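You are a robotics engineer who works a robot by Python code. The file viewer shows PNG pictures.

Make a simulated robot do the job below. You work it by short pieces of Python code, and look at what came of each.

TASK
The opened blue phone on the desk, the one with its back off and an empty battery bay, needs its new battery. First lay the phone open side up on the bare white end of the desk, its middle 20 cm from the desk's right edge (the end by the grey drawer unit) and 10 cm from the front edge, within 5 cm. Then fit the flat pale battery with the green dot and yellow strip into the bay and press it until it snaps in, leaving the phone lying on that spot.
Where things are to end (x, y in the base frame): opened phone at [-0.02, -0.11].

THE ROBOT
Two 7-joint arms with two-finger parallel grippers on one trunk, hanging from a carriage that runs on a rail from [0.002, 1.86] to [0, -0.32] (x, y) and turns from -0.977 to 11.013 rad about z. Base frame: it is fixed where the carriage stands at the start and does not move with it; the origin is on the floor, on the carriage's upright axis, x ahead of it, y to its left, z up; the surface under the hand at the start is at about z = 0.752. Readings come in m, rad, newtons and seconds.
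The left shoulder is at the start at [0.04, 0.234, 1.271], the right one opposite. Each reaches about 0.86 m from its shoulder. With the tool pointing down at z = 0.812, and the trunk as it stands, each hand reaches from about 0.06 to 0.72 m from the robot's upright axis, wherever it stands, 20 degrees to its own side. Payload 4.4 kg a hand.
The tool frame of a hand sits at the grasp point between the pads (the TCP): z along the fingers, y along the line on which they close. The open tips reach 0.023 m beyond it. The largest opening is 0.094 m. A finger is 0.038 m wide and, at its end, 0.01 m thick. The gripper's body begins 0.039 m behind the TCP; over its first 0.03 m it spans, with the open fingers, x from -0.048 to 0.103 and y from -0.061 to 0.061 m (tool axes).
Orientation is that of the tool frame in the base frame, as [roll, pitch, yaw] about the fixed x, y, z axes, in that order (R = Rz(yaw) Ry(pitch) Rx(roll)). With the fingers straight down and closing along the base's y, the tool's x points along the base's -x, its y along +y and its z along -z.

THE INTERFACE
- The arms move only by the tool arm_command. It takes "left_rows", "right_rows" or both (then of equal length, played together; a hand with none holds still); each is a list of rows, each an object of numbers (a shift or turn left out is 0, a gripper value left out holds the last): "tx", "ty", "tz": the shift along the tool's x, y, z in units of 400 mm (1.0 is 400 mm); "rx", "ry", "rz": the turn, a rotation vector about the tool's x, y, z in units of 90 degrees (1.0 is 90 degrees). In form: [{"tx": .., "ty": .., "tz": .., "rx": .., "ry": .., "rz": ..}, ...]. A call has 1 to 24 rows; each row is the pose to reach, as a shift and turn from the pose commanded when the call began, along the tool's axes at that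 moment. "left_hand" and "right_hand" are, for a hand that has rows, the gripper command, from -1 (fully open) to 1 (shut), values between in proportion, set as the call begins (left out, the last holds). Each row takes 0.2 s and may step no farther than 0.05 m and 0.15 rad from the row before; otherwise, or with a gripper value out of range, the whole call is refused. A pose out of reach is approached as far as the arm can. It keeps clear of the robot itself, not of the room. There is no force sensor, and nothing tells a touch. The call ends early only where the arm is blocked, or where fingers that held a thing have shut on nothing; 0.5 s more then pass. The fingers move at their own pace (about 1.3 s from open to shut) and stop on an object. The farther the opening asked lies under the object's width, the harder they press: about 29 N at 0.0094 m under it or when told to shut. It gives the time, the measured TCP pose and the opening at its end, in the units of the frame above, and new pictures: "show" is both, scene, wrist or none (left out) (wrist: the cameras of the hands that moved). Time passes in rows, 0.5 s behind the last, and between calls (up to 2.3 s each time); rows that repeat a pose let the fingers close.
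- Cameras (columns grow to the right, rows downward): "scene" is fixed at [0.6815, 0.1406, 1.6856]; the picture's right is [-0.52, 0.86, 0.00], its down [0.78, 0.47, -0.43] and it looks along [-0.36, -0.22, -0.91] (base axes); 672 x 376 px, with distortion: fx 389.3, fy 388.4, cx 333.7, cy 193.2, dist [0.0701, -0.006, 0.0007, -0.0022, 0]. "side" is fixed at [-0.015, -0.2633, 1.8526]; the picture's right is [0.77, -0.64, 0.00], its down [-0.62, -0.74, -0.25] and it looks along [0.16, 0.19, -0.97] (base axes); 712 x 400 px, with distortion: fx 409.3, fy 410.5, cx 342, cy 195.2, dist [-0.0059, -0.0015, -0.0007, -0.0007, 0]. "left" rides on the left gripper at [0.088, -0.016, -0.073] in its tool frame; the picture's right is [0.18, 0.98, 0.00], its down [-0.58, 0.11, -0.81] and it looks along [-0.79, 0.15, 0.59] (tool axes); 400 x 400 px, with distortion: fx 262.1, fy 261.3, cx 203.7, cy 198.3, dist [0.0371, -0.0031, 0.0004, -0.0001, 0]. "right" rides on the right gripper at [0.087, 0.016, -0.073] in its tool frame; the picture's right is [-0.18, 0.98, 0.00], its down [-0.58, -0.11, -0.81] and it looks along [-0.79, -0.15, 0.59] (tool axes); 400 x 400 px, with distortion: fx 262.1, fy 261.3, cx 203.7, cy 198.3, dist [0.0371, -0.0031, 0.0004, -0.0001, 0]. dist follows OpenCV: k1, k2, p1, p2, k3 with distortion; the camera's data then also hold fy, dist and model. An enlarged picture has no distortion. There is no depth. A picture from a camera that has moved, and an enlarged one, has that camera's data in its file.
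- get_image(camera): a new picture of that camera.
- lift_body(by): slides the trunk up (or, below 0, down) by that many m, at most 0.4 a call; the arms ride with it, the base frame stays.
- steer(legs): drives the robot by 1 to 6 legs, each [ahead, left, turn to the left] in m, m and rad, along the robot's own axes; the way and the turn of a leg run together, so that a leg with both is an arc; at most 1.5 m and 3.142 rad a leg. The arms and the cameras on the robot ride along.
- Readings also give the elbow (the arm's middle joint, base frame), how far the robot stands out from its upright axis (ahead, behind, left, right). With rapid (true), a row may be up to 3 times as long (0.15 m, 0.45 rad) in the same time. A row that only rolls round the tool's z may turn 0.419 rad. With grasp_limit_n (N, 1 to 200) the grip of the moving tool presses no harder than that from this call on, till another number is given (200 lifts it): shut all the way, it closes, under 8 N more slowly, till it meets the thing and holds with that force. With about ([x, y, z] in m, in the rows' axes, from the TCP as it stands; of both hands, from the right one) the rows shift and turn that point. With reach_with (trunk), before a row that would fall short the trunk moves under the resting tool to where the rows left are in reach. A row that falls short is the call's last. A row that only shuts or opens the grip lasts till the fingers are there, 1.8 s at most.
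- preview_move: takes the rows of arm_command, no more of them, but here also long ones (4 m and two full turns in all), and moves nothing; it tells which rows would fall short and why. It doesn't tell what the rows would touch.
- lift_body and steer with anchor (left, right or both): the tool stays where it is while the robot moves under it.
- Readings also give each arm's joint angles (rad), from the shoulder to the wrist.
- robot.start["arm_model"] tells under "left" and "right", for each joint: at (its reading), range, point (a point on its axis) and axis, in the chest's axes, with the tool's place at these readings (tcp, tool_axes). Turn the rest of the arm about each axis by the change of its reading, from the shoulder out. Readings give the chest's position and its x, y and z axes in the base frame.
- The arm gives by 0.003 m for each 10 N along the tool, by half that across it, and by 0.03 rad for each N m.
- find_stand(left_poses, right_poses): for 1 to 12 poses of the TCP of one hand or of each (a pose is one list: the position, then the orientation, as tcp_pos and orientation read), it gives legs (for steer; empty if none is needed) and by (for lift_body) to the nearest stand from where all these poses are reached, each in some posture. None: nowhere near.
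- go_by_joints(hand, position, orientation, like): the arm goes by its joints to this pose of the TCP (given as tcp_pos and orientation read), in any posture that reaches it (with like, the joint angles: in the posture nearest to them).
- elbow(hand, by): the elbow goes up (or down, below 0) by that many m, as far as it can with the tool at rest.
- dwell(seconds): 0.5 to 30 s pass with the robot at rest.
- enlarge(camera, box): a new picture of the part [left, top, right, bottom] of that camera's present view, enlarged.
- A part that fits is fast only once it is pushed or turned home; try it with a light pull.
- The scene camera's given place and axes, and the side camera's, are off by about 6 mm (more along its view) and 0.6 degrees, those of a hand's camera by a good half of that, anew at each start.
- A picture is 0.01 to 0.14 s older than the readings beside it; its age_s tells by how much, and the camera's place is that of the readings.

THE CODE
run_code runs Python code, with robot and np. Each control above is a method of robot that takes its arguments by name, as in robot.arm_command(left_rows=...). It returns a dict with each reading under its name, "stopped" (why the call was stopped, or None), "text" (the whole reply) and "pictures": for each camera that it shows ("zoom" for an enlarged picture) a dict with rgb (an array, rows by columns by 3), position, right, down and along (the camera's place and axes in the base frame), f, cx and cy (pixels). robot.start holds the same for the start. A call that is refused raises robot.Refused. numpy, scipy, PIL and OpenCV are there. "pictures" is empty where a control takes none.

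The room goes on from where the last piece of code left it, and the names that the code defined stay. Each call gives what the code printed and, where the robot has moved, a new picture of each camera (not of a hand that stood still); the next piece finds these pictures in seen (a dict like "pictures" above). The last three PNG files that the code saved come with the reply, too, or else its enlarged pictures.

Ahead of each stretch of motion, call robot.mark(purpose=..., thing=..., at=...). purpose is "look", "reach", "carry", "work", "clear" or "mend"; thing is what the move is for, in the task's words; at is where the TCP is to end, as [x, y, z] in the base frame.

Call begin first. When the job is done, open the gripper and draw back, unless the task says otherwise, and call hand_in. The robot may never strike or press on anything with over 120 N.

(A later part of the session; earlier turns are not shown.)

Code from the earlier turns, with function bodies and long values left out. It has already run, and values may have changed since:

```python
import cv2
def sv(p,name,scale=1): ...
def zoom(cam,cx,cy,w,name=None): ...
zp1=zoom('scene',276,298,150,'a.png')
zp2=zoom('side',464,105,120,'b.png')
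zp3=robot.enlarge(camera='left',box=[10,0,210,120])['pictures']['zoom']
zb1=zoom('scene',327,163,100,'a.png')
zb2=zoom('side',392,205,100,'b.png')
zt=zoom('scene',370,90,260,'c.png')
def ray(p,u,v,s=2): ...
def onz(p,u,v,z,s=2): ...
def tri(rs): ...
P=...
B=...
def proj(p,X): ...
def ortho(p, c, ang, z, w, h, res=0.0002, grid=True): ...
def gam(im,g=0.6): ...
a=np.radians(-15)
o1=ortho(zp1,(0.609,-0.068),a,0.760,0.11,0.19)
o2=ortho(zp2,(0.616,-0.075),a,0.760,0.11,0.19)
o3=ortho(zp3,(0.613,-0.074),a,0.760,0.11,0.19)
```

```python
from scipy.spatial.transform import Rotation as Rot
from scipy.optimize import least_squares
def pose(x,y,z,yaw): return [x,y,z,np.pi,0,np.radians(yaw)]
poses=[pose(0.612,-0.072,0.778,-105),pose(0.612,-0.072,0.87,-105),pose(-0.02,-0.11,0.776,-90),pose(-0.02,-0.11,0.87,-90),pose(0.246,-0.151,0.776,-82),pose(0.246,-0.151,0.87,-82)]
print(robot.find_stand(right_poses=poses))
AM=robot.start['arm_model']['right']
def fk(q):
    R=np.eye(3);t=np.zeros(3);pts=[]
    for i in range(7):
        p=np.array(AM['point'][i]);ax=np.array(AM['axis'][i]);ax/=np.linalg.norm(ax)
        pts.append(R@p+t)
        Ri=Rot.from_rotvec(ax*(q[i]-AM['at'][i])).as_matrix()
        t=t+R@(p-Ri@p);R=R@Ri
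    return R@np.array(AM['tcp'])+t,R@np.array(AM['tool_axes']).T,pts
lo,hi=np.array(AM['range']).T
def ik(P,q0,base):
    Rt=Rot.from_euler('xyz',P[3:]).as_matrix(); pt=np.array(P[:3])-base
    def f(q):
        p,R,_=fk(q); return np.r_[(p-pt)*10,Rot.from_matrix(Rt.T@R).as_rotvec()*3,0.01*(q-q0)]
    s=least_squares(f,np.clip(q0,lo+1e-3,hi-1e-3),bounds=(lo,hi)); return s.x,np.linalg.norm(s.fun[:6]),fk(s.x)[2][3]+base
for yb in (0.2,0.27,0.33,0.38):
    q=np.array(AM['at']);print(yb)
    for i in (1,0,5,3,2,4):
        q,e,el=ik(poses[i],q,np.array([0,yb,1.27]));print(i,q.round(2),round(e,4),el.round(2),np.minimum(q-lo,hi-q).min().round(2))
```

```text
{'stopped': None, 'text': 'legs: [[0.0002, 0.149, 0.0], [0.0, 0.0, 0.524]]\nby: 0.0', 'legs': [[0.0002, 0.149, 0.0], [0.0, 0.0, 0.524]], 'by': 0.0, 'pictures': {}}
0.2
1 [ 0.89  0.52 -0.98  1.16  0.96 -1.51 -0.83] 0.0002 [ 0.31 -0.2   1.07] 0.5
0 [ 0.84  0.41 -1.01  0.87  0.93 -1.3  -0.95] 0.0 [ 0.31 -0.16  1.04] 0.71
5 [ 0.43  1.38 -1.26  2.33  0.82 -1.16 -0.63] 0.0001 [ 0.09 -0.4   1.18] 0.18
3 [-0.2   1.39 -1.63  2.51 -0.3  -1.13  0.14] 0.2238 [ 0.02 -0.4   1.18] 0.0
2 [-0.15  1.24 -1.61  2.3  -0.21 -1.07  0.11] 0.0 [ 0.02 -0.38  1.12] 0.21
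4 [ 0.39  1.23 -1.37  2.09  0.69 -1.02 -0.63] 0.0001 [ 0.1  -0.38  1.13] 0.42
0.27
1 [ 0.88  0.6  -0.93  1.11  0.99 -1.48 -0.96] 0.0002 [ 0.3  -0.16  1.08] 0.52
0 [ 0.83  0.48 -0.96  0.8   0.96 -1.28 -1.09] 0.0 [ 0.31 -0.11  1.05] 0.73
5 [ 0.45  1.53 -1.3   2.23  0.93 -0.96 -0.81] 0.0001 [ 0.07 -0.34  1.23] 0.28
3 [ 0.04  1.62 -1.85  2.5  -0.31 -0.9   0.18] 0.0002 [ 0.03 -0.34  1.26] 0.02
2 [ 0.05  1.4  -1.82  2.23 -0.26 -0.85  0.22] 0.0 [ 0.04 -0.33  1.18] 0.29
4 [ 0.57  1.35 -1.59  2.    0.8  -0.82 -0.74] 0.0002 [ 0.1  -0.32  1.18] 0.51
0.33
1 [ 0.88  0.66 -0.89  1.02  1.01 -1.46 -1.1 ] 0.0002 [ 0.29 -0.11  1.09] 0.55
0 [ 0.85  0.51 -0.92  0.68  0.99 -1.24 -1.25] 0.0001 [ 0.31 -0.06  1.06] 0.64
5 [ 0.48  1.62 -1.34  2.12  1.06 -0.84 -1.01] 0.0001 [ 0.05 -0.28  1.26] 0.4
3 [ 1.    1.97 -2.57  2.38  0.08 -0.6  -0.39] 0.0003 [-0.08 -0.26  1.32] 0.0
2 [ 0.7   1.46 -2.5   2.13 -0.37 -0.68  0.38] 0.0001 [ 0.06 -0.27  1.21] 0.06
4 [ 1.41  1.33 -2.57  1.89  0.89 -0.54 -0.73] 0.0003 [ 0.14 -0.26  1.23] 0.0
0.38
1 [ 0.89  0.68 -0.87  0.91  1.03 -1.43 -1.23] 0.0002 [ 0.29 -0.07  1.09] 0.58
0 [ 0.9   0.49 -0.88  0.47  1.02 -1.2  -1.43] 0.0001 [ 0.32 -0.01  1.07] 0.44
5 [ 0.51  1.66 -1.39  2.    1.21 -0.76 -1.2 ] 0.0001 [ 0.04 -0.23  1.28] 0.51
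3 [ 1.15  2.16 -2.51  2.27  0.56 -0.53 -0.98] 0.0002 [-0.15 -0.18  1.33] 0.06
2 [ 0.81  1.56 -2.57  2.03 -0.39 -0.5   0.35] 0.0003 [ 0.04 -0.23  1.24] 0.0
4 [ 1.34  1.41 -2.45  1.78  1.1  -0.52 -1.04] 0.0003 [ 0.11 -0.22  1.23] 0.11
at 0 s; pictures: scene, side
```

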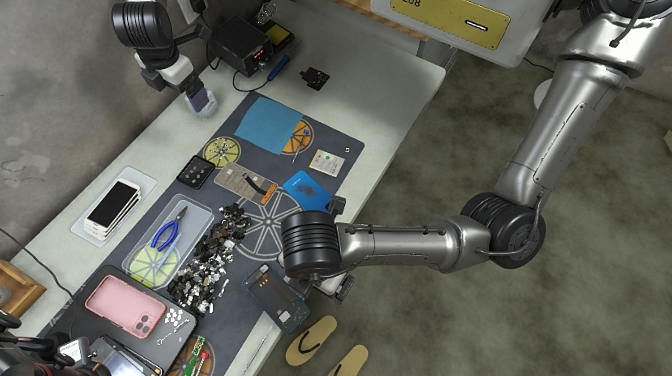

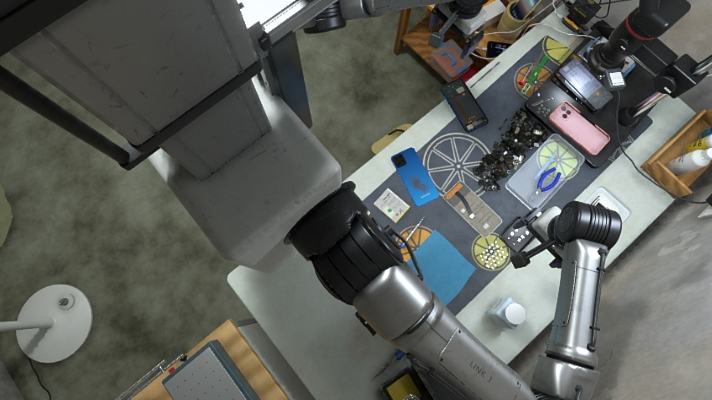

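```python
import time
SZ={'scene':(672,376),'side':(712,400),'left':(400,400),'right':(400,400)}
def mosaic(cam,k=3,box=None):
    W,H=SZ[cam]; r=robot.get_image(camera=cam); p0=r['pictures'][cam]
    if box is None: box=[0,0,W,H]
    tw,th=W/k,H/k
    nx=int(np.ceil((box[2]-box[0]-tw)/(tw*0.88)-1e-6))+1; ny=int(np.ceil((box[3]-box[1]-th)/(th*0.88)-1e-6))+1
    nx=max(nx,1);ny=max(ny,1)
    F=p0['f']*k; CX=(p0['cx']-box[0])*k; CY=(p0['cy']-box[1])*k
    w,h=int((box[2]-box[0])*k),int((box[3]-box[1])*k)
    acc=np.zeros((h,w,3),np.float32);wt=np.zeros((h,w),np.float32)
    for x0 in np.linspace(box[0],box[2]-tw,nx):
        for y0 in np.linspace(box[1],box[3]-th,ny):
            z=robot.enlarge(camera=cam,box=[int(x0),int(y0),min(W,int(x0+tw)),min(H,int(y0+th))])['pictures']['zoom']
            s=F/z['f'];M=np.array([[s,0,CX-s*z['cx']],[0,s,CY-s*z['cy']]])
            hh,ww=z['rgb'].shape[:2]
            m=np.minimum(np.minimum(np.arange(hh),np.arange(hh)[::-1])[:,None],np.minimum(np.arange(ww),np.arange(ww)[::-1])[None]).clip(0,20).astype(np.float32)
            mw=cv2.warpAffine(m,M,(w,h))
            acc+=cv2.warpAffine(z['rgb'].astype(np.float32),M,(w,h),flags=cv2.INTER_CUBIC,borderMode=cv2.BORDER_REPLICATE)*mw[...,None];wt+=mw
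    out={a:p0[a] for a in ('position','right','down','along')}
    out.update(rgb=(acc/np.maximum(wt,1e-6)[...,None]).clip(0,255).astype(np.uint8),f=F,cx=CX,cy=CY,cam=cam,read={a:b for a,b in r.items() if a!='pictures'})
    return out
t=time.time()
V={}
V['r0']=mosaic('right',3,[0,0,400,260]); V['l0']=mosaic('left',3,[0,0,400,260])
print(time.time()-t)
V['scene0']=mosaic('scene',3,[40,0,460,376]); V['side0']=mosaic('side',3,[215,30,660,400])
print(time.time()-t, V['r0']['read'])
sv(V['r0'],'a.png');sv(V['scene0'],'b.png');sv(V['side0'],'c.png')
```

```text
13.736512422561646
26.244234323501587 {'stopped': None, 'text': 'taken', 'taken': ''}
at 0 s; pictures: a.png, b.png, c.png
```

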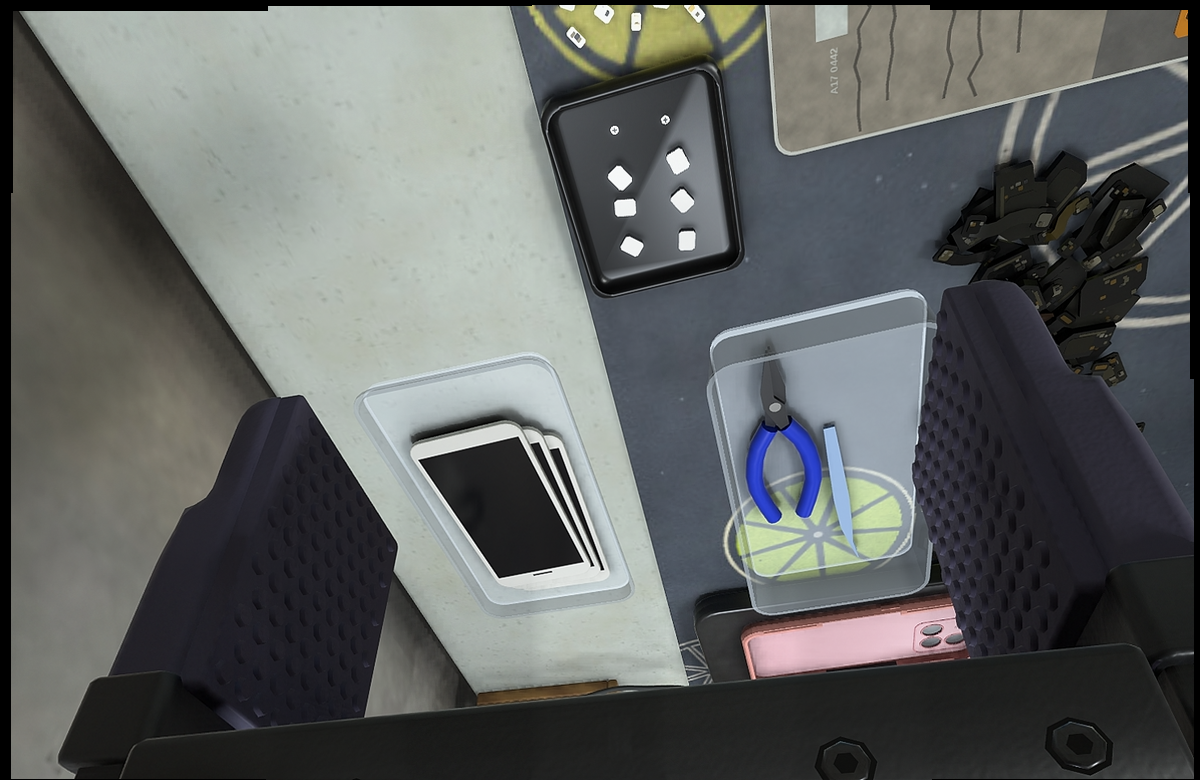

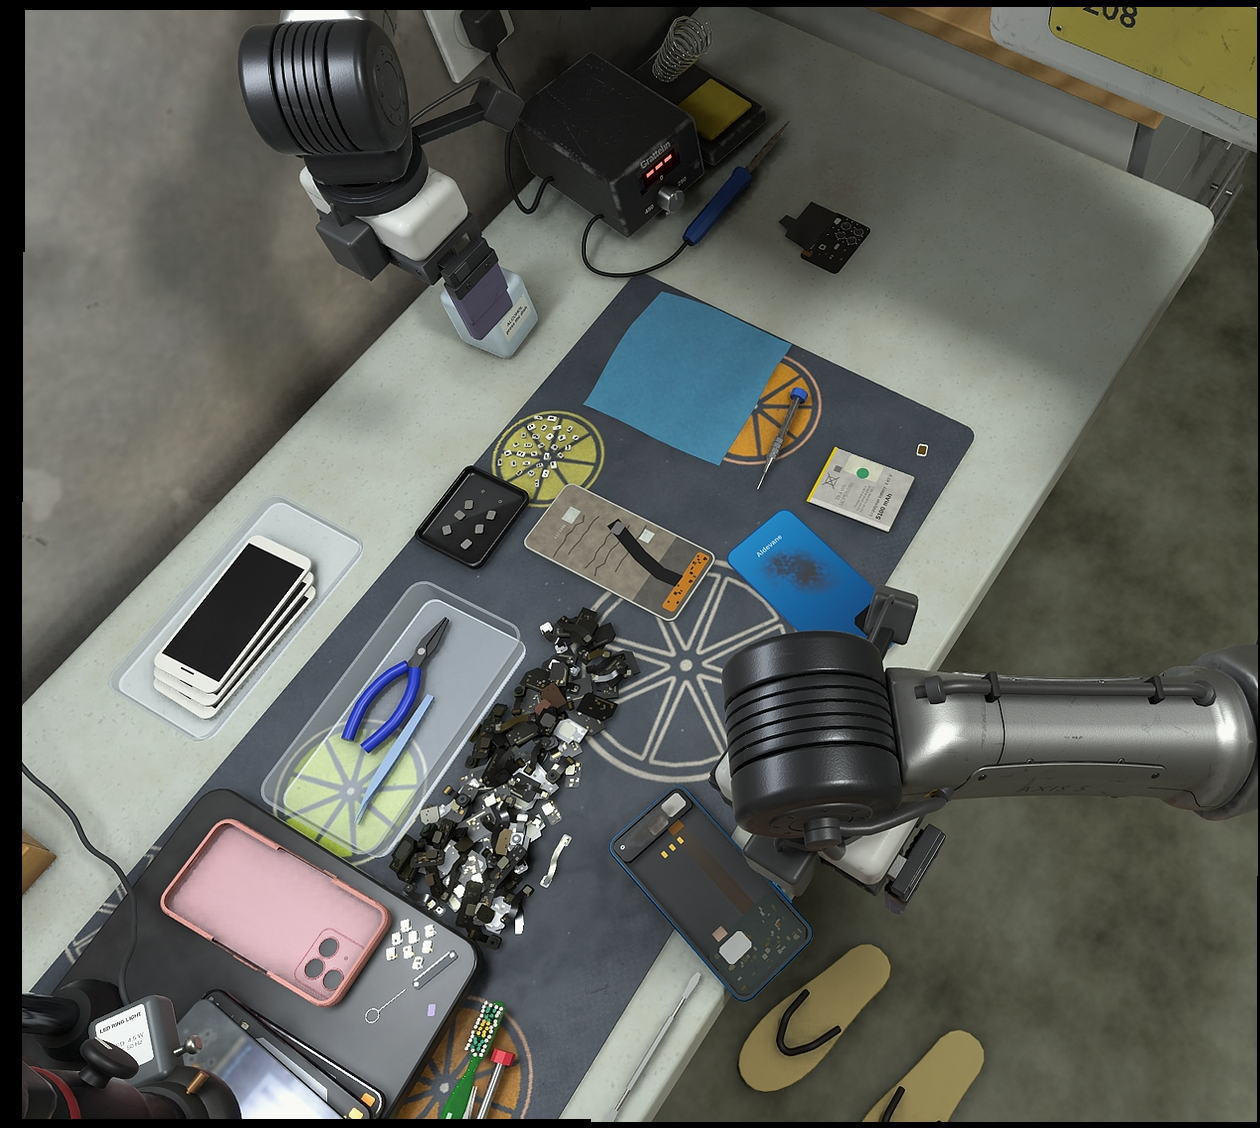

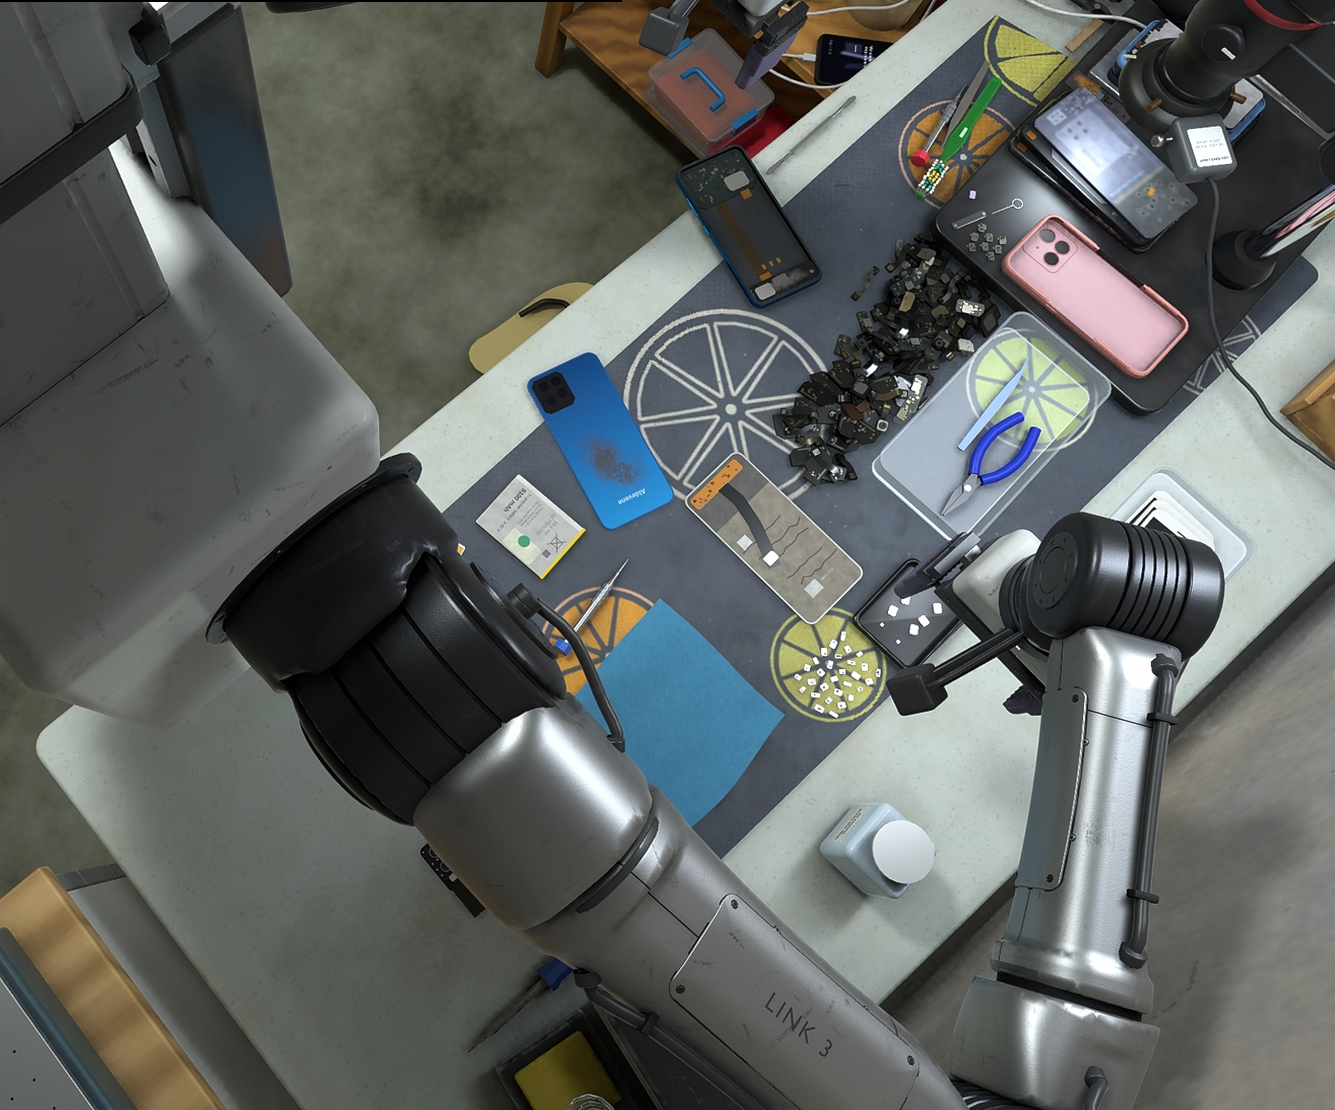

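```python
for k in V: V[k]['read']={a:b for a,b in robot.start.items() if a not in('pictures','arm_model')}
robot.mark(purpose="reach",thing="opened blue phone",at=[0.611,-0.073,0.779])
last=robot.steer(legs=[[0,0.32,0]])
print(last['text'])
def snap(name,cam='right',k=3,box=[0,0,400,260]):
    V[name]=mosaic(cam,k,box); V[name]['read']={a:b for a,b in last.items() if a!='pictures'}; return V[name]
sv(snap('r1'),'a.png')
```

```text
time: 2.5
left_tcp_pos: [0.567, 0.3442, 1.0238]
left_orientation: [-3.141, 0.001, 3.14]
left_grip_width: 0.0942
left_joint angles: [0.944, 0.101, -0.806, 1.422, 0.763, -2.011, 0.876]
left_elbow: [0.3576, 0.5649, 1.0673]
right_tcp_pos: [0.3795, -0.1202, 1.0106]
right_orientation: [-3.141, 0.001, 3.141]
right_grip_width: 0.0941
right_joint angles: [0.26, 1.333, -0.403, 2.094, 1.304, -1.571, 0.6]
right_elbow: [0.0909, -0.2777, 1.1828]
trunk travel left (down, up): [-0.488, 0.282]
robot x, y, heading: [0.0012, 0.3162, -0.003]
stands out: [0.622, 0.094, 0.327, 0.674]
chest position: [0.0005, 0.3157, 1.2708]
chest axes: [[1.0, -0.0013, 0.0], [0.0013, 1.0, 0.0001], [0.0, -0.0001, 1.0]]
at 2 s; pictures: scene, right, left, side, a.png
```

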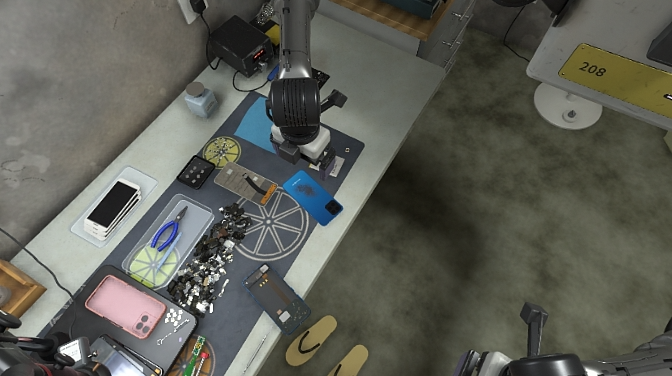

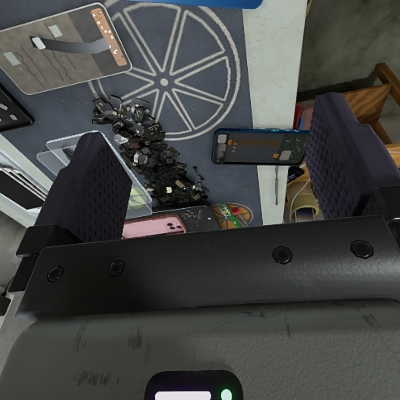

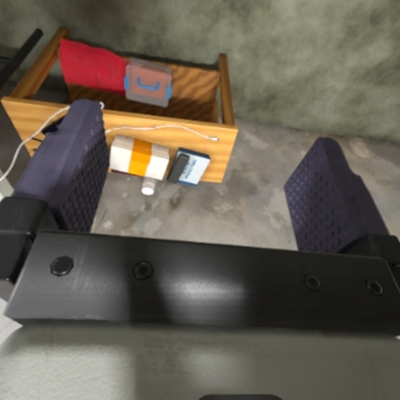

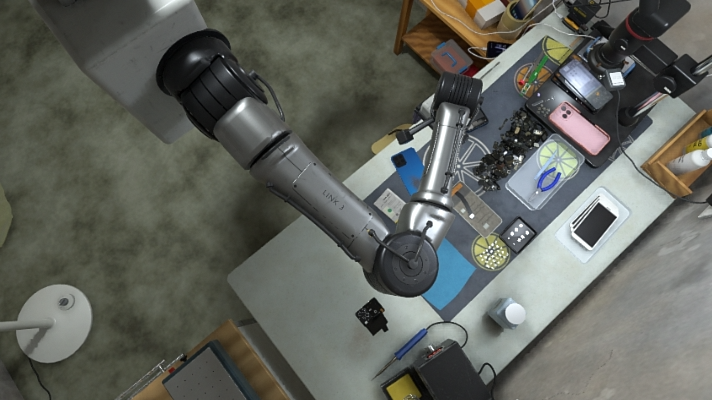

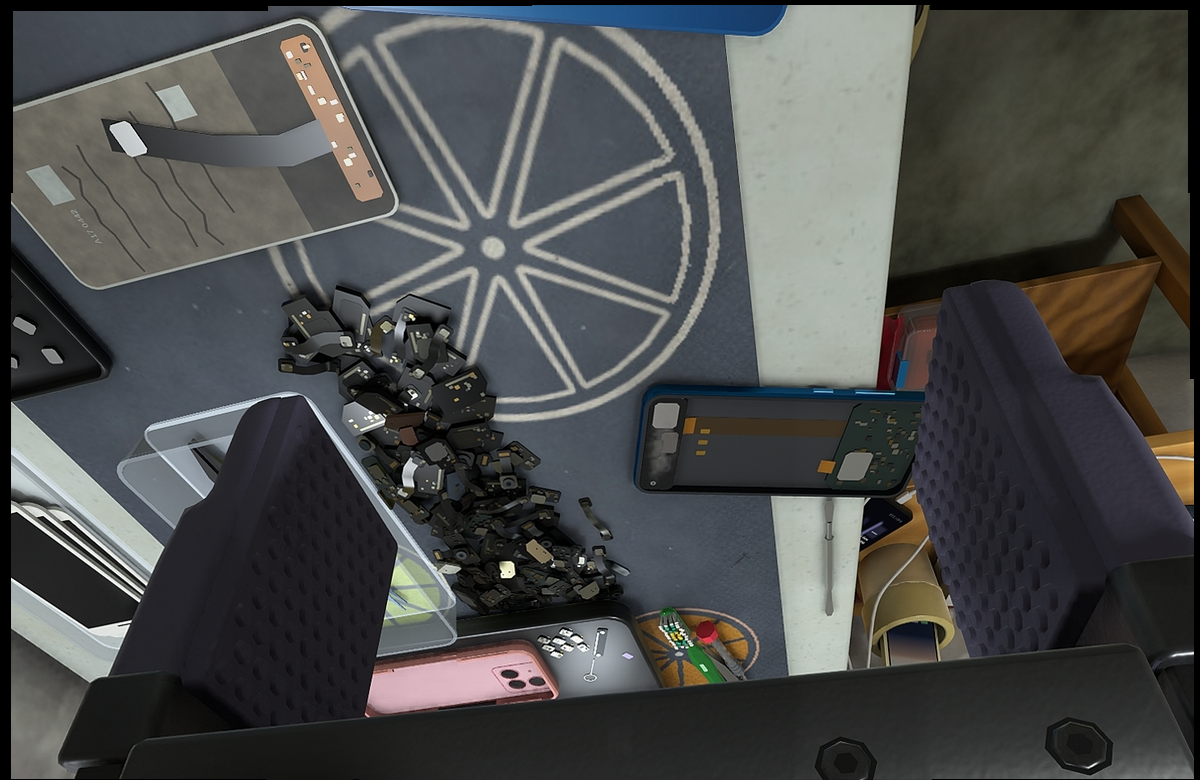

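```python
V['scene1']=mosaic('scene',3,[200,0,460,376]); V['side1']=mosaic('side',3,[215,130,660,400])
def Rdown(yaw): return Rot.from_euler('xyz',[np.pi,0,np.radians(yaw)])
C={'p':np.array([0.3792,-0.1205,1.011]),'R':Rdown(180)}
def mkrows(ps,Rs):
    rows=[]
    for p,R in zip(ps,Rs):
        t=C['R'].inv().apply(np.asarray(p)-C['p'])/0.4; r=(C['R'].inv()*R).as_rotvec()/(np.pi/2)
        rows.append(dict(tx=float(t[0]),ty=float(t[1]),tz=float(t[2]),rx=float(r[0]),ry=float(r[1]),rz=float(r[2])))
    return rows
from math import comb
def path(ctrl,R1,n,rot=(0,1)):
    # Bezier from the commanded pose through control points, eased by arc length
    P=np.array([C['p']]+[np.asarray(c,float) for c in ctrl]);m=len(P)-1
    u=np.linspace(0,1,600);Bz=sum(comb(m,i)*(u**i*(1-u)**(m-i))[:,None]*P[i] for i in range(m+1))
    s=np.r_[0,np.cumsum(np.linalg.norm(np.diff(Bz,axis=0),axis=1))]; s=s/s[-1] if s[-1]>0 else u
    t=np.arange(1,n+1)/n; e=0.5-0.5*np.cos(np.pi*t)
    ps=np.stack([np.interp(e,s,Bz[:,i]) for i in range(3)],1)
    rv=(C['R'].inv()*R1).as_rotvec(); er=np.clip((e-rot[0])/(rot[1]-rot[0]),0,1)
    return list(ps),[C['R']*Rot.from_rotvec(rv*x) for x in er]
LOG=[]
def go(ps,Rs,**kw):
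    global last
    last=robot.arm_command(right_rows=mkrows(ps,Rs),**kw)
    C['p']=np.array(ps[-1]);C['R']=Rs[-1]
    LOG.append((C['p'].copy(),C['R'],{a:b for a,b in last.items() if a!='pictures'}))
    print('stopped',last['stopped'],'t',last['time'],'cmd',C['p'],'tcp',last['right_tcp_pos'],'ori',last['right_orientation'],'w',last['right_grip_width'],'q',last['right_joint angles'],'elbow',last['right_elbow'],'chest',last['chest position'])
    return last
ps,Rs=path([[0.58,-0.09,0.97],[0.609,-0.080,0.84]],Rdown(-105),15)
pv=robot.preview_move(right_rows=mkrows(ps+[[0.609,-0.080,0.778]],Rs+[Rs[-1]]));print(pv['text'])
pv=robot.preview_move(right_rows=mkrows([ps[7],ps[-1],[0.609,-0.080,0.778],[0.6,-0.08,0.84],[0.4,-0.09,0.85],[0.2,-0.1,0.85],[0.1,-0.11,0.84],[-0.02,-0.122,0.83],[-0.02,-0.122,0.776]],[Rs[7],Rs[-1],Rs[-1],Rs[-1],Rdown(-100),Rdown(-95),Rdown(-92),Rdown(-90),Rdown(-90)]));print(pv['text'])
```

```text
every row is in reach
every row is in reach
at 2 s; pictures: scene, side, 085_zoom.png, 086_zoom.png, 087_zoom.png
```

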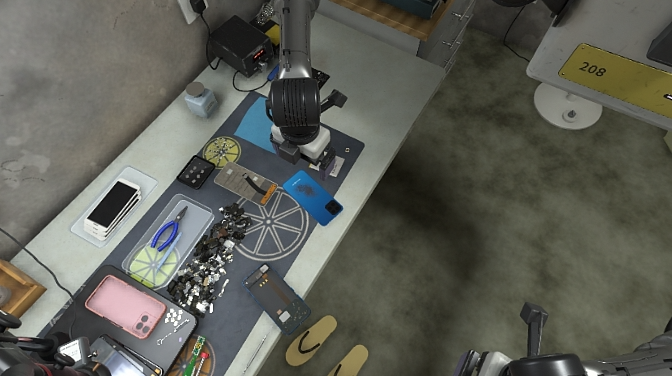

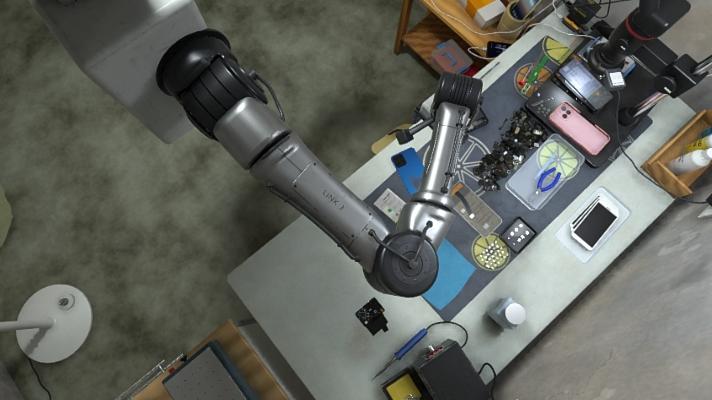

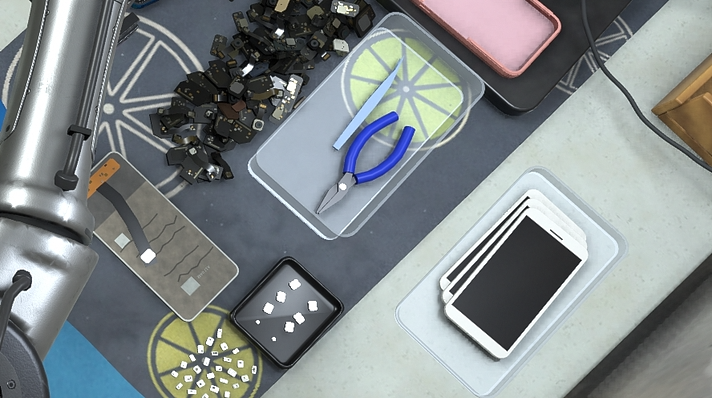

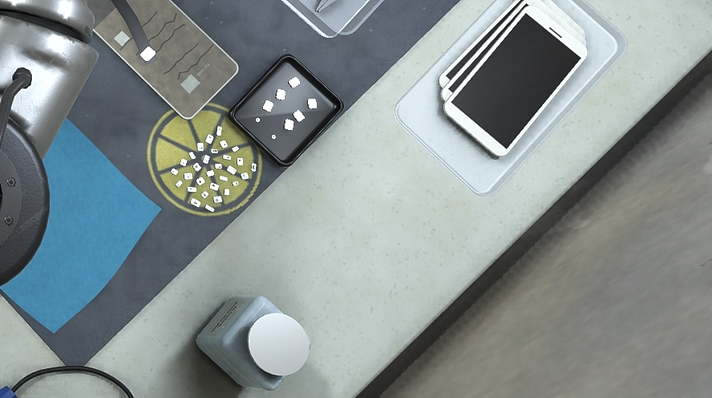

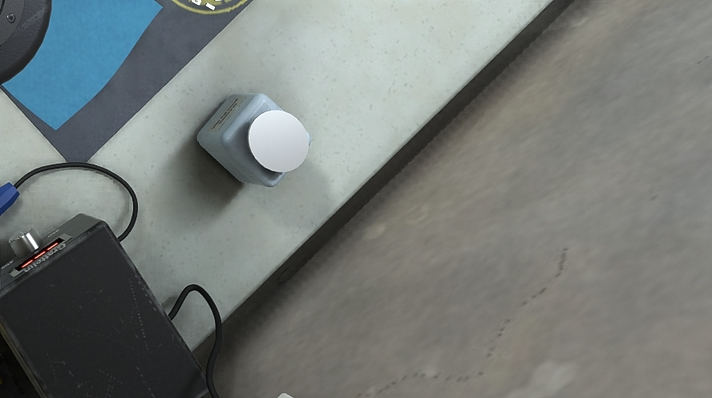

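```python
robot.mark(purpose="reach",thing="opened blue phone",at=[0.609,-0.080,0.779])
ps,Rs=path([[0.58,-0.09,0.97],[0.609,-0.080,0.83]],Rdown(-105),15)
go(ps,Rs)
sv(snap('r2'),'a.png')
```

```text
stopped None t 5.9 cmd [ 0.609 -0.08   0.83 ] tcp [0.6074, -0.0802, 0.8283] ori [3.136, -0.003, -1.83] w 0.0941 q [0.831, 0.599, -0.871, 0.932, 0.967, -1.389, -1.138] elbow [0.2912, -0.1113, 1.0694] chest [0.0003, 0.3159, 1.2708]
at 6 s; pictures: scene, right, side, a.png
```

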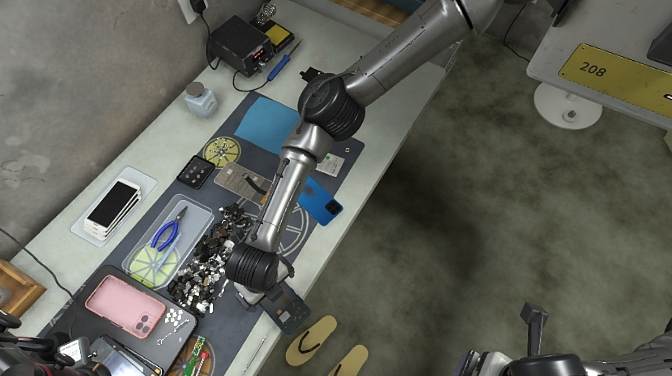

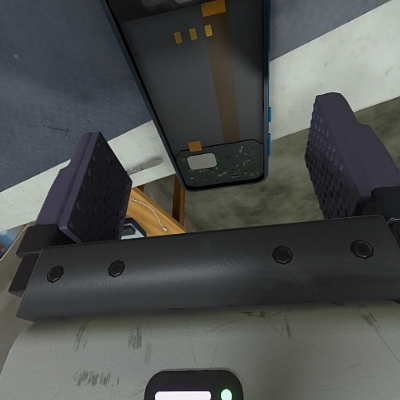

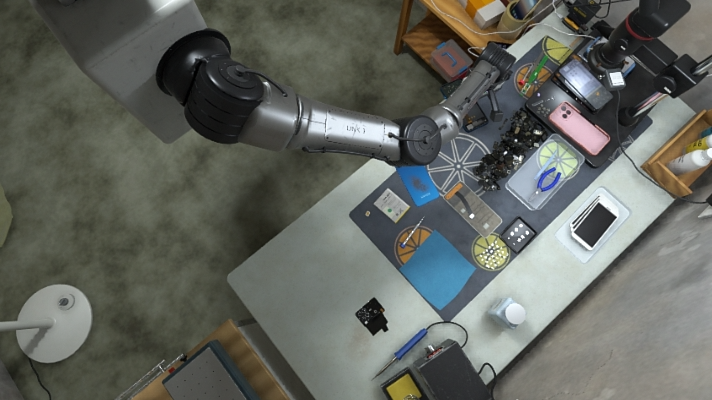

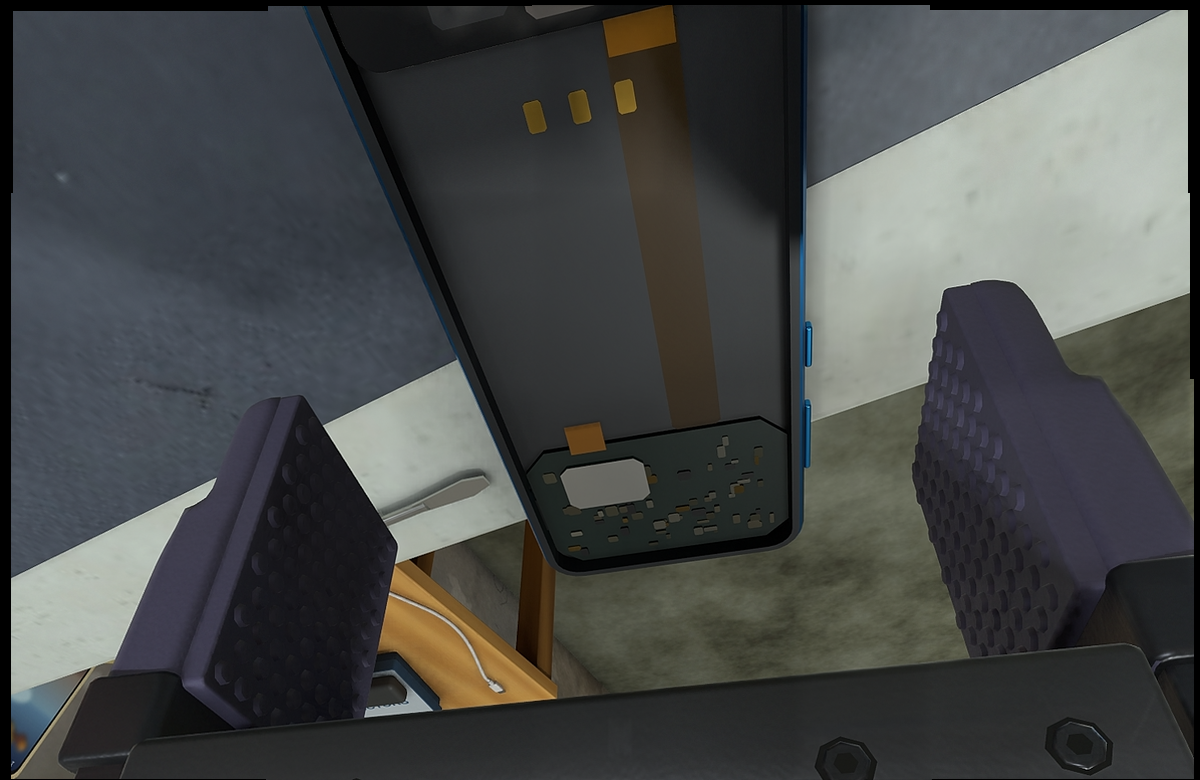

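```python
for n,z,c in (('zp1',zp1,'scene'),('zp2',zp2,'side'),('zb1',zb1,'scene'),('zb2',zb2,'side')):
    V[n]=dict(z,cam=c)
def hp(im):
    g=im.astype(np.float32); g=np.log(g+10); return cv2.GaussianBlur(g,(0,0),1.5)-cv2.GaussianBlur(g,(0,0),14)
def match(src,X,dst,half=0.012,search=0.02,res=0.0003):
    a=hp(ortho(src,X,0,X[2],2*half+0.012,2*half+0.012,res))[20:-20,20:-20]; bo=ortho(dst,X,0,X[2],2*(half+search),2*(half+search),res); b=hp(bo)
    r=cv2.matchTemplate(b,a,cv2.TM_CCOEFF_NORMED); r=np.nan_to_num(r); _,m,_,(i,j)=cv2.minMaxLoc(r)
    if i in(0,r.shape[1]-1) or j in (0,r.shape[0]-1): return None,0
    di=0.5*(r[j,i-1]-r[j,i+1])/(r[j,i-1]-2*m+r[j,i+1]-1e-9); dj=0.5*(r[j-1,i]-r[j+1,i])/(r[j-1,i]-2*m+r[j+1,i]-1e-9)
    Y=np.array([X[0]+(i+di+a.shape[1]/2-b.shape[1]/2)*res,X[1]-(j+dj+a.shape[0]/2-b.shape[0]/2)*res,X[2]])
    q=proj(dst,Y);H,W=dst['rgb'].shape[:2]
    if not(20<q[0]<W-20 and 20<q[1]<H-20): return None,0
    return q,m
OBS={}
def addpt(name,v,uv,z,views,half=0.012,thr=0.6,search=0.021):
    X=onz(V[v],*uv,z,1);o={v:np.array(uv,float)};s=''
    for w in views:
        if w==v: continue
        q,m=match(V[v],X,V[w],half,search)
        if m>thr: o[w]=q; s+=f' {w}:{m:.2f}({(onz(V[w],*q,z,1)-X)[0]*1e3:.0f},{(onz(V[w],*q,z,1)-X)[1]*1e3:.0f})'
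    OBS[name]=o;print(name,X,s)
A=['r0','r1','r2','l0','scene0','side0']
addpt('m_wc','r1',(492,247),0.754,A)
addpt('m_w2','r1',(548,45),0.754,A+['scene1'])
addpt('m_w3','r1',(676,165),0.754,A+['scene1'])
addpt('m_w4','r1',(672,308),0.754,A+['scene1'])
addpt('m_w5','r1',(582,390),0.754,A)
addpt('m_speck','r2',(62,177),0.754,['r1','l0','zp1','zp2'],0.0036)
addpt('m_scr','r2',(190,390),0.754,['r1','l0','zp1','zp2'],0.006,0.45)
Ap=['r1','r2','l0','zp1','zp2']
addpt('p_gold','r2',(580,106),0.756,Ap)
addpt('p_osq','r2',(585,438),0.757,Ap,0.0075)
addpt('p_shield','r2',(605,483),0.757,Ap,0.0135)
addpt('p_screw','zp2',(482,291),0.762,Ap,0.003)
addpt('p_wb','zp2',(390,331),0.762,Ap,0.0105)
addpt('d1','r1',(176,103),0.757,A,0.009)
addpt('d2','r1',(150,215),0.757,A)
addpt('d3','r1',(97,240),0.757,A)
addpt('d4','r1',(365,190),0.757,A)
addpt('m_lime','r0',(818,534),0.754,A,0.009)
addpt('pl','r0',(775,407),0.762,A)
addpt('m_lem','r0',(620,60),0.754,A,0.009)
addpt('b_dot','zb1',(339.5,156.5),0.759,['zb2'])
addpt('m_or','zb1',(105,110),0.754,['side0'])
addpt('cloth','scene0',(586,403),0.755,['side0'])
addpt('board','scene0',(835,245),0.755,['side1'],0.03,0.5,0.03)
addpt('pin','scene0',(373,1015),0.77,A,0.006)
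```

```text
m_wc [ 0.4673 -0.1896  0.754 ]  scene0:0.98(-6,3) side0:0.99(5,-3)
m_w2 [ 0.397  -0.1463  0.754 ] 
m_w3 [ 0.4473 -0.1057  0.754 ]  side0:0.99(4,-1) scene1:0.98(-6,5)
m_w4 [ 0.512  -0.1153  0.754 ]  side0:0.99(6,-1) scene1:0.99(-4,4)
m_w5 [ 0.5514 -0.1673  0.754 ]  scene0:0.99(-4,2) side0:0.99(7,-2)
m_speck [ 0.6885 -0.1402  0.754 ]  r1:0.76(9,-5) l0:0.73(-16,20) zp1:0.82(15,-17) zp2:0.71(20,-7)
m_scr [ 0.7068 -0.0958  0.754 ]  r1:0.98(-1,3) l0:0.99(6,1) zp1:0.97(2,6) zp2:0.98(11,2)
p_gold [ 0.5981 -0.1109  0.756 ]  r1:0.71(-1,2) zp2:0.70(6,1)
p_osq [ 0.6303 -0.046   0.757 ]  r1:0.85(-3,5) l0:0.65(3,4) zp1:0.64(-1,9) zp2:0.84(7,5)
p_shield [ 0.6326 -0.0302  0.757 ]  r1:0.84(-2,5) l0:0.68(4,4) zp1:0.67(-1,9) zp2:0.75(7,5)
p_screw [ 0.6256 -0.1415  0.762 ]  r1:0.98(-8,2) l0:0.66(20,-10) zp1:0.95(-11,3)
p_wb [ 0.5764 -0.1279  0.762 ]  r1:0.97(-7,2) zp1:0.76(-10,4)
d1 [ 0.3888 -0.289   0.757 ]  scene0:0.88(-10,2) side0:0.97(3,-4)
d2 [ 0.4257 -0.3267  0.757 ]  scene0:0.94(-9,1) side0:0.98(4,-4)
d3 [ 0.4314 -0.3565  0.757 ]  r0:0.98(-1,-3) scene0:0.96(-10,1) side0:0.97(4,-4)
d4 [ 0.4324 -0.2328  0.757 ]  scene0:0.64(-8,3) side0:0.75(4,-3)
m_lime [ 0.6933 -0.3577  0.754 ]  scene0:0.94(-2,1) side0:0.97(11,-2)
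pl [ 0.5762 -0.3839  0.762 ]  side0:0.71(8,-2)
m_lem [ 0.408  -0.4364  0.754 ]  scene0:0.82(-11,2) side0:0.92(4,-3)
b_dot [ 0.2249 -0.1541  0.759 ]  zb2:1.00(13,-9)
m_or [ 0.2536 -0.2505  0.754 ]  side0:0.89(13,-7)
cloth [ 0.293 -0.42   0.755]  side0:0.89(16,-6)
board [ 0.0091 -0.3193  0.755 ]  side1:0.74(16,-10)
pin [ 0.81   -0.2192  0.77  ]  r1:0.68(4,2) l0:0.78(8,-4) side0:0.79(14,1)
at 6 s; pictures: none, as the robot has not moved
```

```python
V['zp3']=dict(zp3,cam='left',read=V['l0']['read'],same='l0')
h2=lambda u,v:np.array([(u+.5)/2-.5,(v+.5)/2-.5])
OBS['m_speck']={'r2':np.array([62.,177]),'zp1':h2(331,507),'zp2':h2(1159,420),'zp3':h2(191,298)}
del OBS['p_screw']['l0']; OBS['p_screw']['zp3']=h2(107,52)
OBS['p_gold']['zp1']=h2(557,248)
OBS['p_g3']={'r2':np.array([535.,117]),'zp1':h2(533,270),'zp2':h2(833,539),'zp3':h2(221,12),'r1':np.array([701.,453])}
OBS.pop('m_w2')
def camR(p): 
    M=np.stack([p['right'],p['down'],p['along']],1); return Rot.from_matrix(M)
def bundle(extra=None,verbose=True):
    names=[k for k,o in OBS.items() if len(o)>1]
    hv=sorted({V[v].get('same',v) for k in names for v in OBS[k] if V[v]['cam'] in('left','right')})
    cams=['scene','side','left','right']
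    X0=np.array([tri([ray(V[v],*q,1) for v,q in OBS[k].items()])[0] for k in names])
    nc=6*len(cams)+6*len(hv)
    def corr(x,v):
        p=V[v];d=x[6*cams.index(p['cam']):][:6];R=camR(p)
        pos=np.array(p['position'])+R.apply(d[:3]);R=R*Rot.from_rotvec(d[3:])
        s=p.get('same',v)
        if s in hv:
            e=x[24+6*hv.index(s):][:6];t=np.array(p['read'][p['cam']+'_tcp_pos']);E=Rot.from_rotvec(e[3:])
            pos=t+e[:3]+E.apply(pos-t);R=E*R
        M=R.as_matrix();return dict(p,position=pos,right=M[:,0],down=M[:,1],along=M[:,2])
    used=sorted({v for k in names for v in OBS[k]})
    idx={v:[i for i,k in enumerate(names) if v in OBS[k]] for v in used}
    uv={v:np.array([OBS[names[i]][v] for i in idx[v]]) for v in used}
    mi=[i for i,k in enumerate(names) if k.startswith('m_')]
    def f(x):
        X=x[nc+1:].reshape(-1,3);r=[]
        for v in used:
            p=corr(x,v);Xi=X[idx[v]];dep=(Xi-p['position'])@p['along']
            e=((proj(p,Xi)-uv[v])*(dep/p['f'])[:,None]/0.0003).ravel()
            r.append(np.sign(e)*np.sqrt(8*(np.sqrt(1+e**2/4)-1)))
        for i,c in enumerate(cams):
            s=1 if i<2 else 0.55
            r.append(x[6*i:6*i+6]/(s*np.array([.004,.004,.007,.007,.007,.007])))
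        for i in range(len(hv)): r.append(x[24+6*i:30+6*i]/np.array([.0008]*3+[.0015]*3))
        r.append((X[mi,2]-x[nc])/0.0002)
        if extra: r.append(extra(x,corr,dict(zip(names,X))))
        return np.concatenate(r)
    s=least_squares(f,np.r_[np.zeros(nc),0.754,X0.ravel()],x_scale=1e-3,method='lm')
    cov=np.linalg.inv(s.jac.T@s.jac);sd=np.sqrt(np.diag(cov));x=s.x
    PT=dict(zip(names,x[nc+1:].reshape(-1,3)))
    print('cost',2*s.cost,len(s.fun)-len(x),'mat z',x[nc],sd[nc])
    for i,c in enumerate(cams+hv): print(c,x[6*i:6*i+6],sd[6*i:6*i+6] if i<4 else '')
    if verbose:
        for k in PT: print(k,PT[k])
    return x,(lambda v:corr(x,v)),PT
xb,CV,PT=bundle()
# right camera in the tool frame
def intool(v,p=None):
    p=p or V[v];rd=V[v]['read'];Rt=Rot.from_euler('xyz',rd['right_orientation'])
    M=(Rt.inv()*camR(p)).as_matrix()
    return dict(p,position=Rt.inv().apply(np.array(p['position'])-rd['right_tcp_pos']),right=M[:,0],down=M[:,1],along=M[:,2])
for v in('r0','r1','r2'):
    q=intool(v);print(q['position'],q['right'],q['down'],q['along'])
zl=zoom('right',110,170,110);zr=zoom('right',325,130,110)
sv(gam(np.hstack([zl['rgb'],zr['rgb']]),0.55),'a.png',2)
```

```text
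cost 322.4097772292514 96 mat z 0.7516808079365775 0.002181308095605185
scene [-0.0009  0.0014  0.0105 -0.0036 -0.0106 -0.0059] [0.0023 0.0023 0.0027 0.0021 0.0023 0.0022]
side [ 0.0032 -0.001   0.0021 -0.0013 -0.004   0.004 ] [0.0024 0.0023 0.0031 0.0018 0.0021 0.0021]
left [ 0.0002 -0.0003  0.0006 -0.0005  0.0018 -0.0016] [0.0013 0.0016 0.0017 0.003  0.0028 0.0027]
right [-0.0027  0.0015 -0.0022 -0.0029  0.      0.0049] [0.0011 0.0016 0.0014 0.0019 0.0022 0.0021]
l0 [-0.      0.     -0.0001 -0.     -0.0001  0.0004] 
r0 [-0.0006 -0.0004 -0.0002 -0.0003  0.0003 -0.0004] 
r1 [ 0.0002  0.0002 -0.0004  0.0014 -0.0009 -0.0003] 
r2 [ 0.0002  0.0003  0.0008 -0.0002 -0.0004  0.0004] 
m_wc [ 0.4699 -0.1924  0.7517]
m_w3 [ 0.4499 -0.1071  0.7517]
m_w4 [ 0.5158 -0.117   0.7517]
m_w5 [ 0.5558 -0.17    0.7517]
m_speck [ 0.6952 -0.1408  0.7517]
m_scr [ 0.7146 -0.0947  0.7516]
p_gold [ 0.6011 -0.1105  0.7553]
p_osq [ 0.6352 -0.0421  0.7543]
p_shield [ 0.6374 -0.0261  0.7548]
p_screw [ 0.622  -0.1424  0.7615]
p_wb [ 0.5737 -0.1285  0.7605]
d1 [ 0.3897 -0.2926  0.7546]
d2 [ 0.4269 -0.3307  0.7546]
d3 [ 0.4325 -0.3606  0.7548]
d4 [ 0.4344 -0.2357  0.7546]
m_lime [ 0.7003 -0.3598  0.7517]
pl [ 0.5806 -0.3861  0.7595]
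m_lem [ 0.4087 -0.4388  0.7518]
b_dot [ 0.2361 -0.1623  0.7559]
m_or [ 0.2653 -0.2572  0.7517]
cloth [ 0.3059 -0.425   0.7532]
board [ 0.0237 -0.3281  0.7508]
pin [ 0.8158 -0.2199  0.7728]
p_g3 [ 0.609  -0.1125  0.7557]
[ 0.0855  0.0176 -0.0724] [-0.1835  0.983   0.0001] [-0.583  -0.1087 -0.8052] [-0.7915 -0.1478  0.593 ]
[ 0.0879  0.0173 -0.0723] [-0.1825  0.9832  0.0015] [-0.5829 -0.107  -0.8055] [-0.7918 -0.1479  0.5926]
[ 0.0872  0.0166 -0.0711] [-0.1844  0.9828  0.002 ] [-0.5828 -0.1077 -0.8055] [-0.7914 -0.1497  0.5926]
at 6 s; pictures: a.png
```

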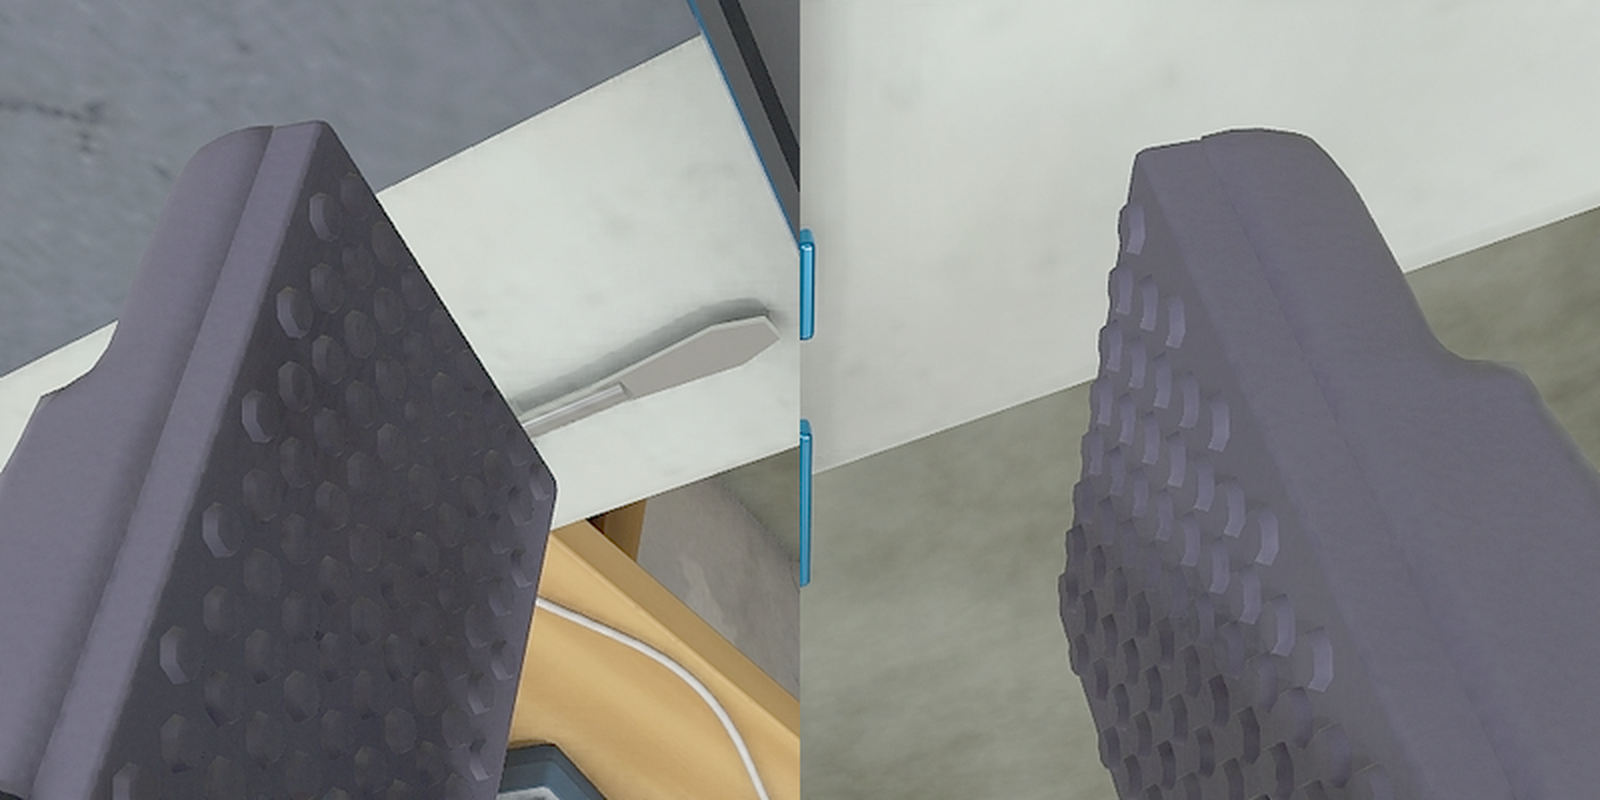

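```python
def resid():
    for k,X in PT.items():
        s=''
        for v,q in OBS[k].items():
            p=CV(v);e=(proj(p,X)-q)*((X-p['position'])@p['along'])/p['f']*1e3
            if np.abs(e).max()>0.5: s+=f' {v}:{e.round(1)}'
        if s: print(k,s)
resid()
Tc=dict(position=np.array([0.087,0.0163,-0.0727]),right=np.array([-0.1835,0.983,0.0008]),down=np.array([-0.5829,-0.1080,-0.8054]),along=np.array([-0.7916,-0.1483,0.5927]))
def tcam(p,d=np.zeros(6)):
    R=camR(Tc);pos=Tc['position']+R.apply(d[:3]);M=(R*Rot.from_rotvec(d[3:])).as_matrix()
    return dict(p,position=pos,right=M[:,0],down=M[:,1],along=M[:,2])
for d in (np.zeros(6),xb[18:24]):
    print('tips',[onz(tcam(z,d),*q,0.023) for z,q in((zl,(326,120)),(zl,(557,484)),(zr,(336,152)),(zr,(266,590)),(zl,(274,127)),(zr,(402,139)))])
    out=[]
    for q in((55,273),(116,268),(282,255),(360,248)):
        o,dd=ray(tcam(seen['right'],d),*q,1);out.append(o+dd*(0.031-o[0])/dd[0])
    print(out)
for v in('r0','r1','r2'):
    Rt=camR(V[v])*camR(Tc).inv();print(V[v]['position']-Rt.apply(Tc['position']),Rt.as_euler('xyz'))
```

```text
m_speck  zp1:[-21.8  -0.4]
tips [array([ 0.0185, -0.0445,  0.023 ]), array([-0.0177, -0.0444,  0.023 ]), array([0.0191, 0.049 , 0.023 ]), array([-0.015 ,  0.0493,  0.023 ]), array([ 0.0186, -0.048 ,  0.023 ]), array([0.0192, 0.0524, 0.023 ])]
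[array([ 0.031 , -0.0315, -0.0487]), array([ 0.031 , -0.0156, -0.0487]), array([ 0.031 ,  0.0232, -0.0485]), array([ 0.031 ,  0.039 , -0.0481])]
tips [array([ 0.0178, -0.0486,  0.023 ]), array([-0.0195, -0.0486,  0.023 ]), array([0.0179, 0.0476, 0.023 ]), array([-0.0173,  0.0478,  0.023 ]), array([ 0.0179, -0.0521,  0.023 ]), array([0.0181, 0.0511, 0.023 ])]
[array([ 0.031 , -0.0353, -0.0507]), array([ 0.031 , -0.0189, -0.0507]), array([ 0.031 ,  0.0208, -0.0508]), array([ 0.031 ,  0.0369, -0.0504])]
[ 0.3799 -0.4343  1.0112] [ 3.1414  0.0008 -3.14  ]
[ 0.3786 -0.1192  1.0102] [-3.1403  0.0011 -3.1412]
[ 0.6072 -0.0804  0.8268] [ 3.1372 -0.003  -1.8309]
at 6 s; pictures: none, as the robot has not moved
```

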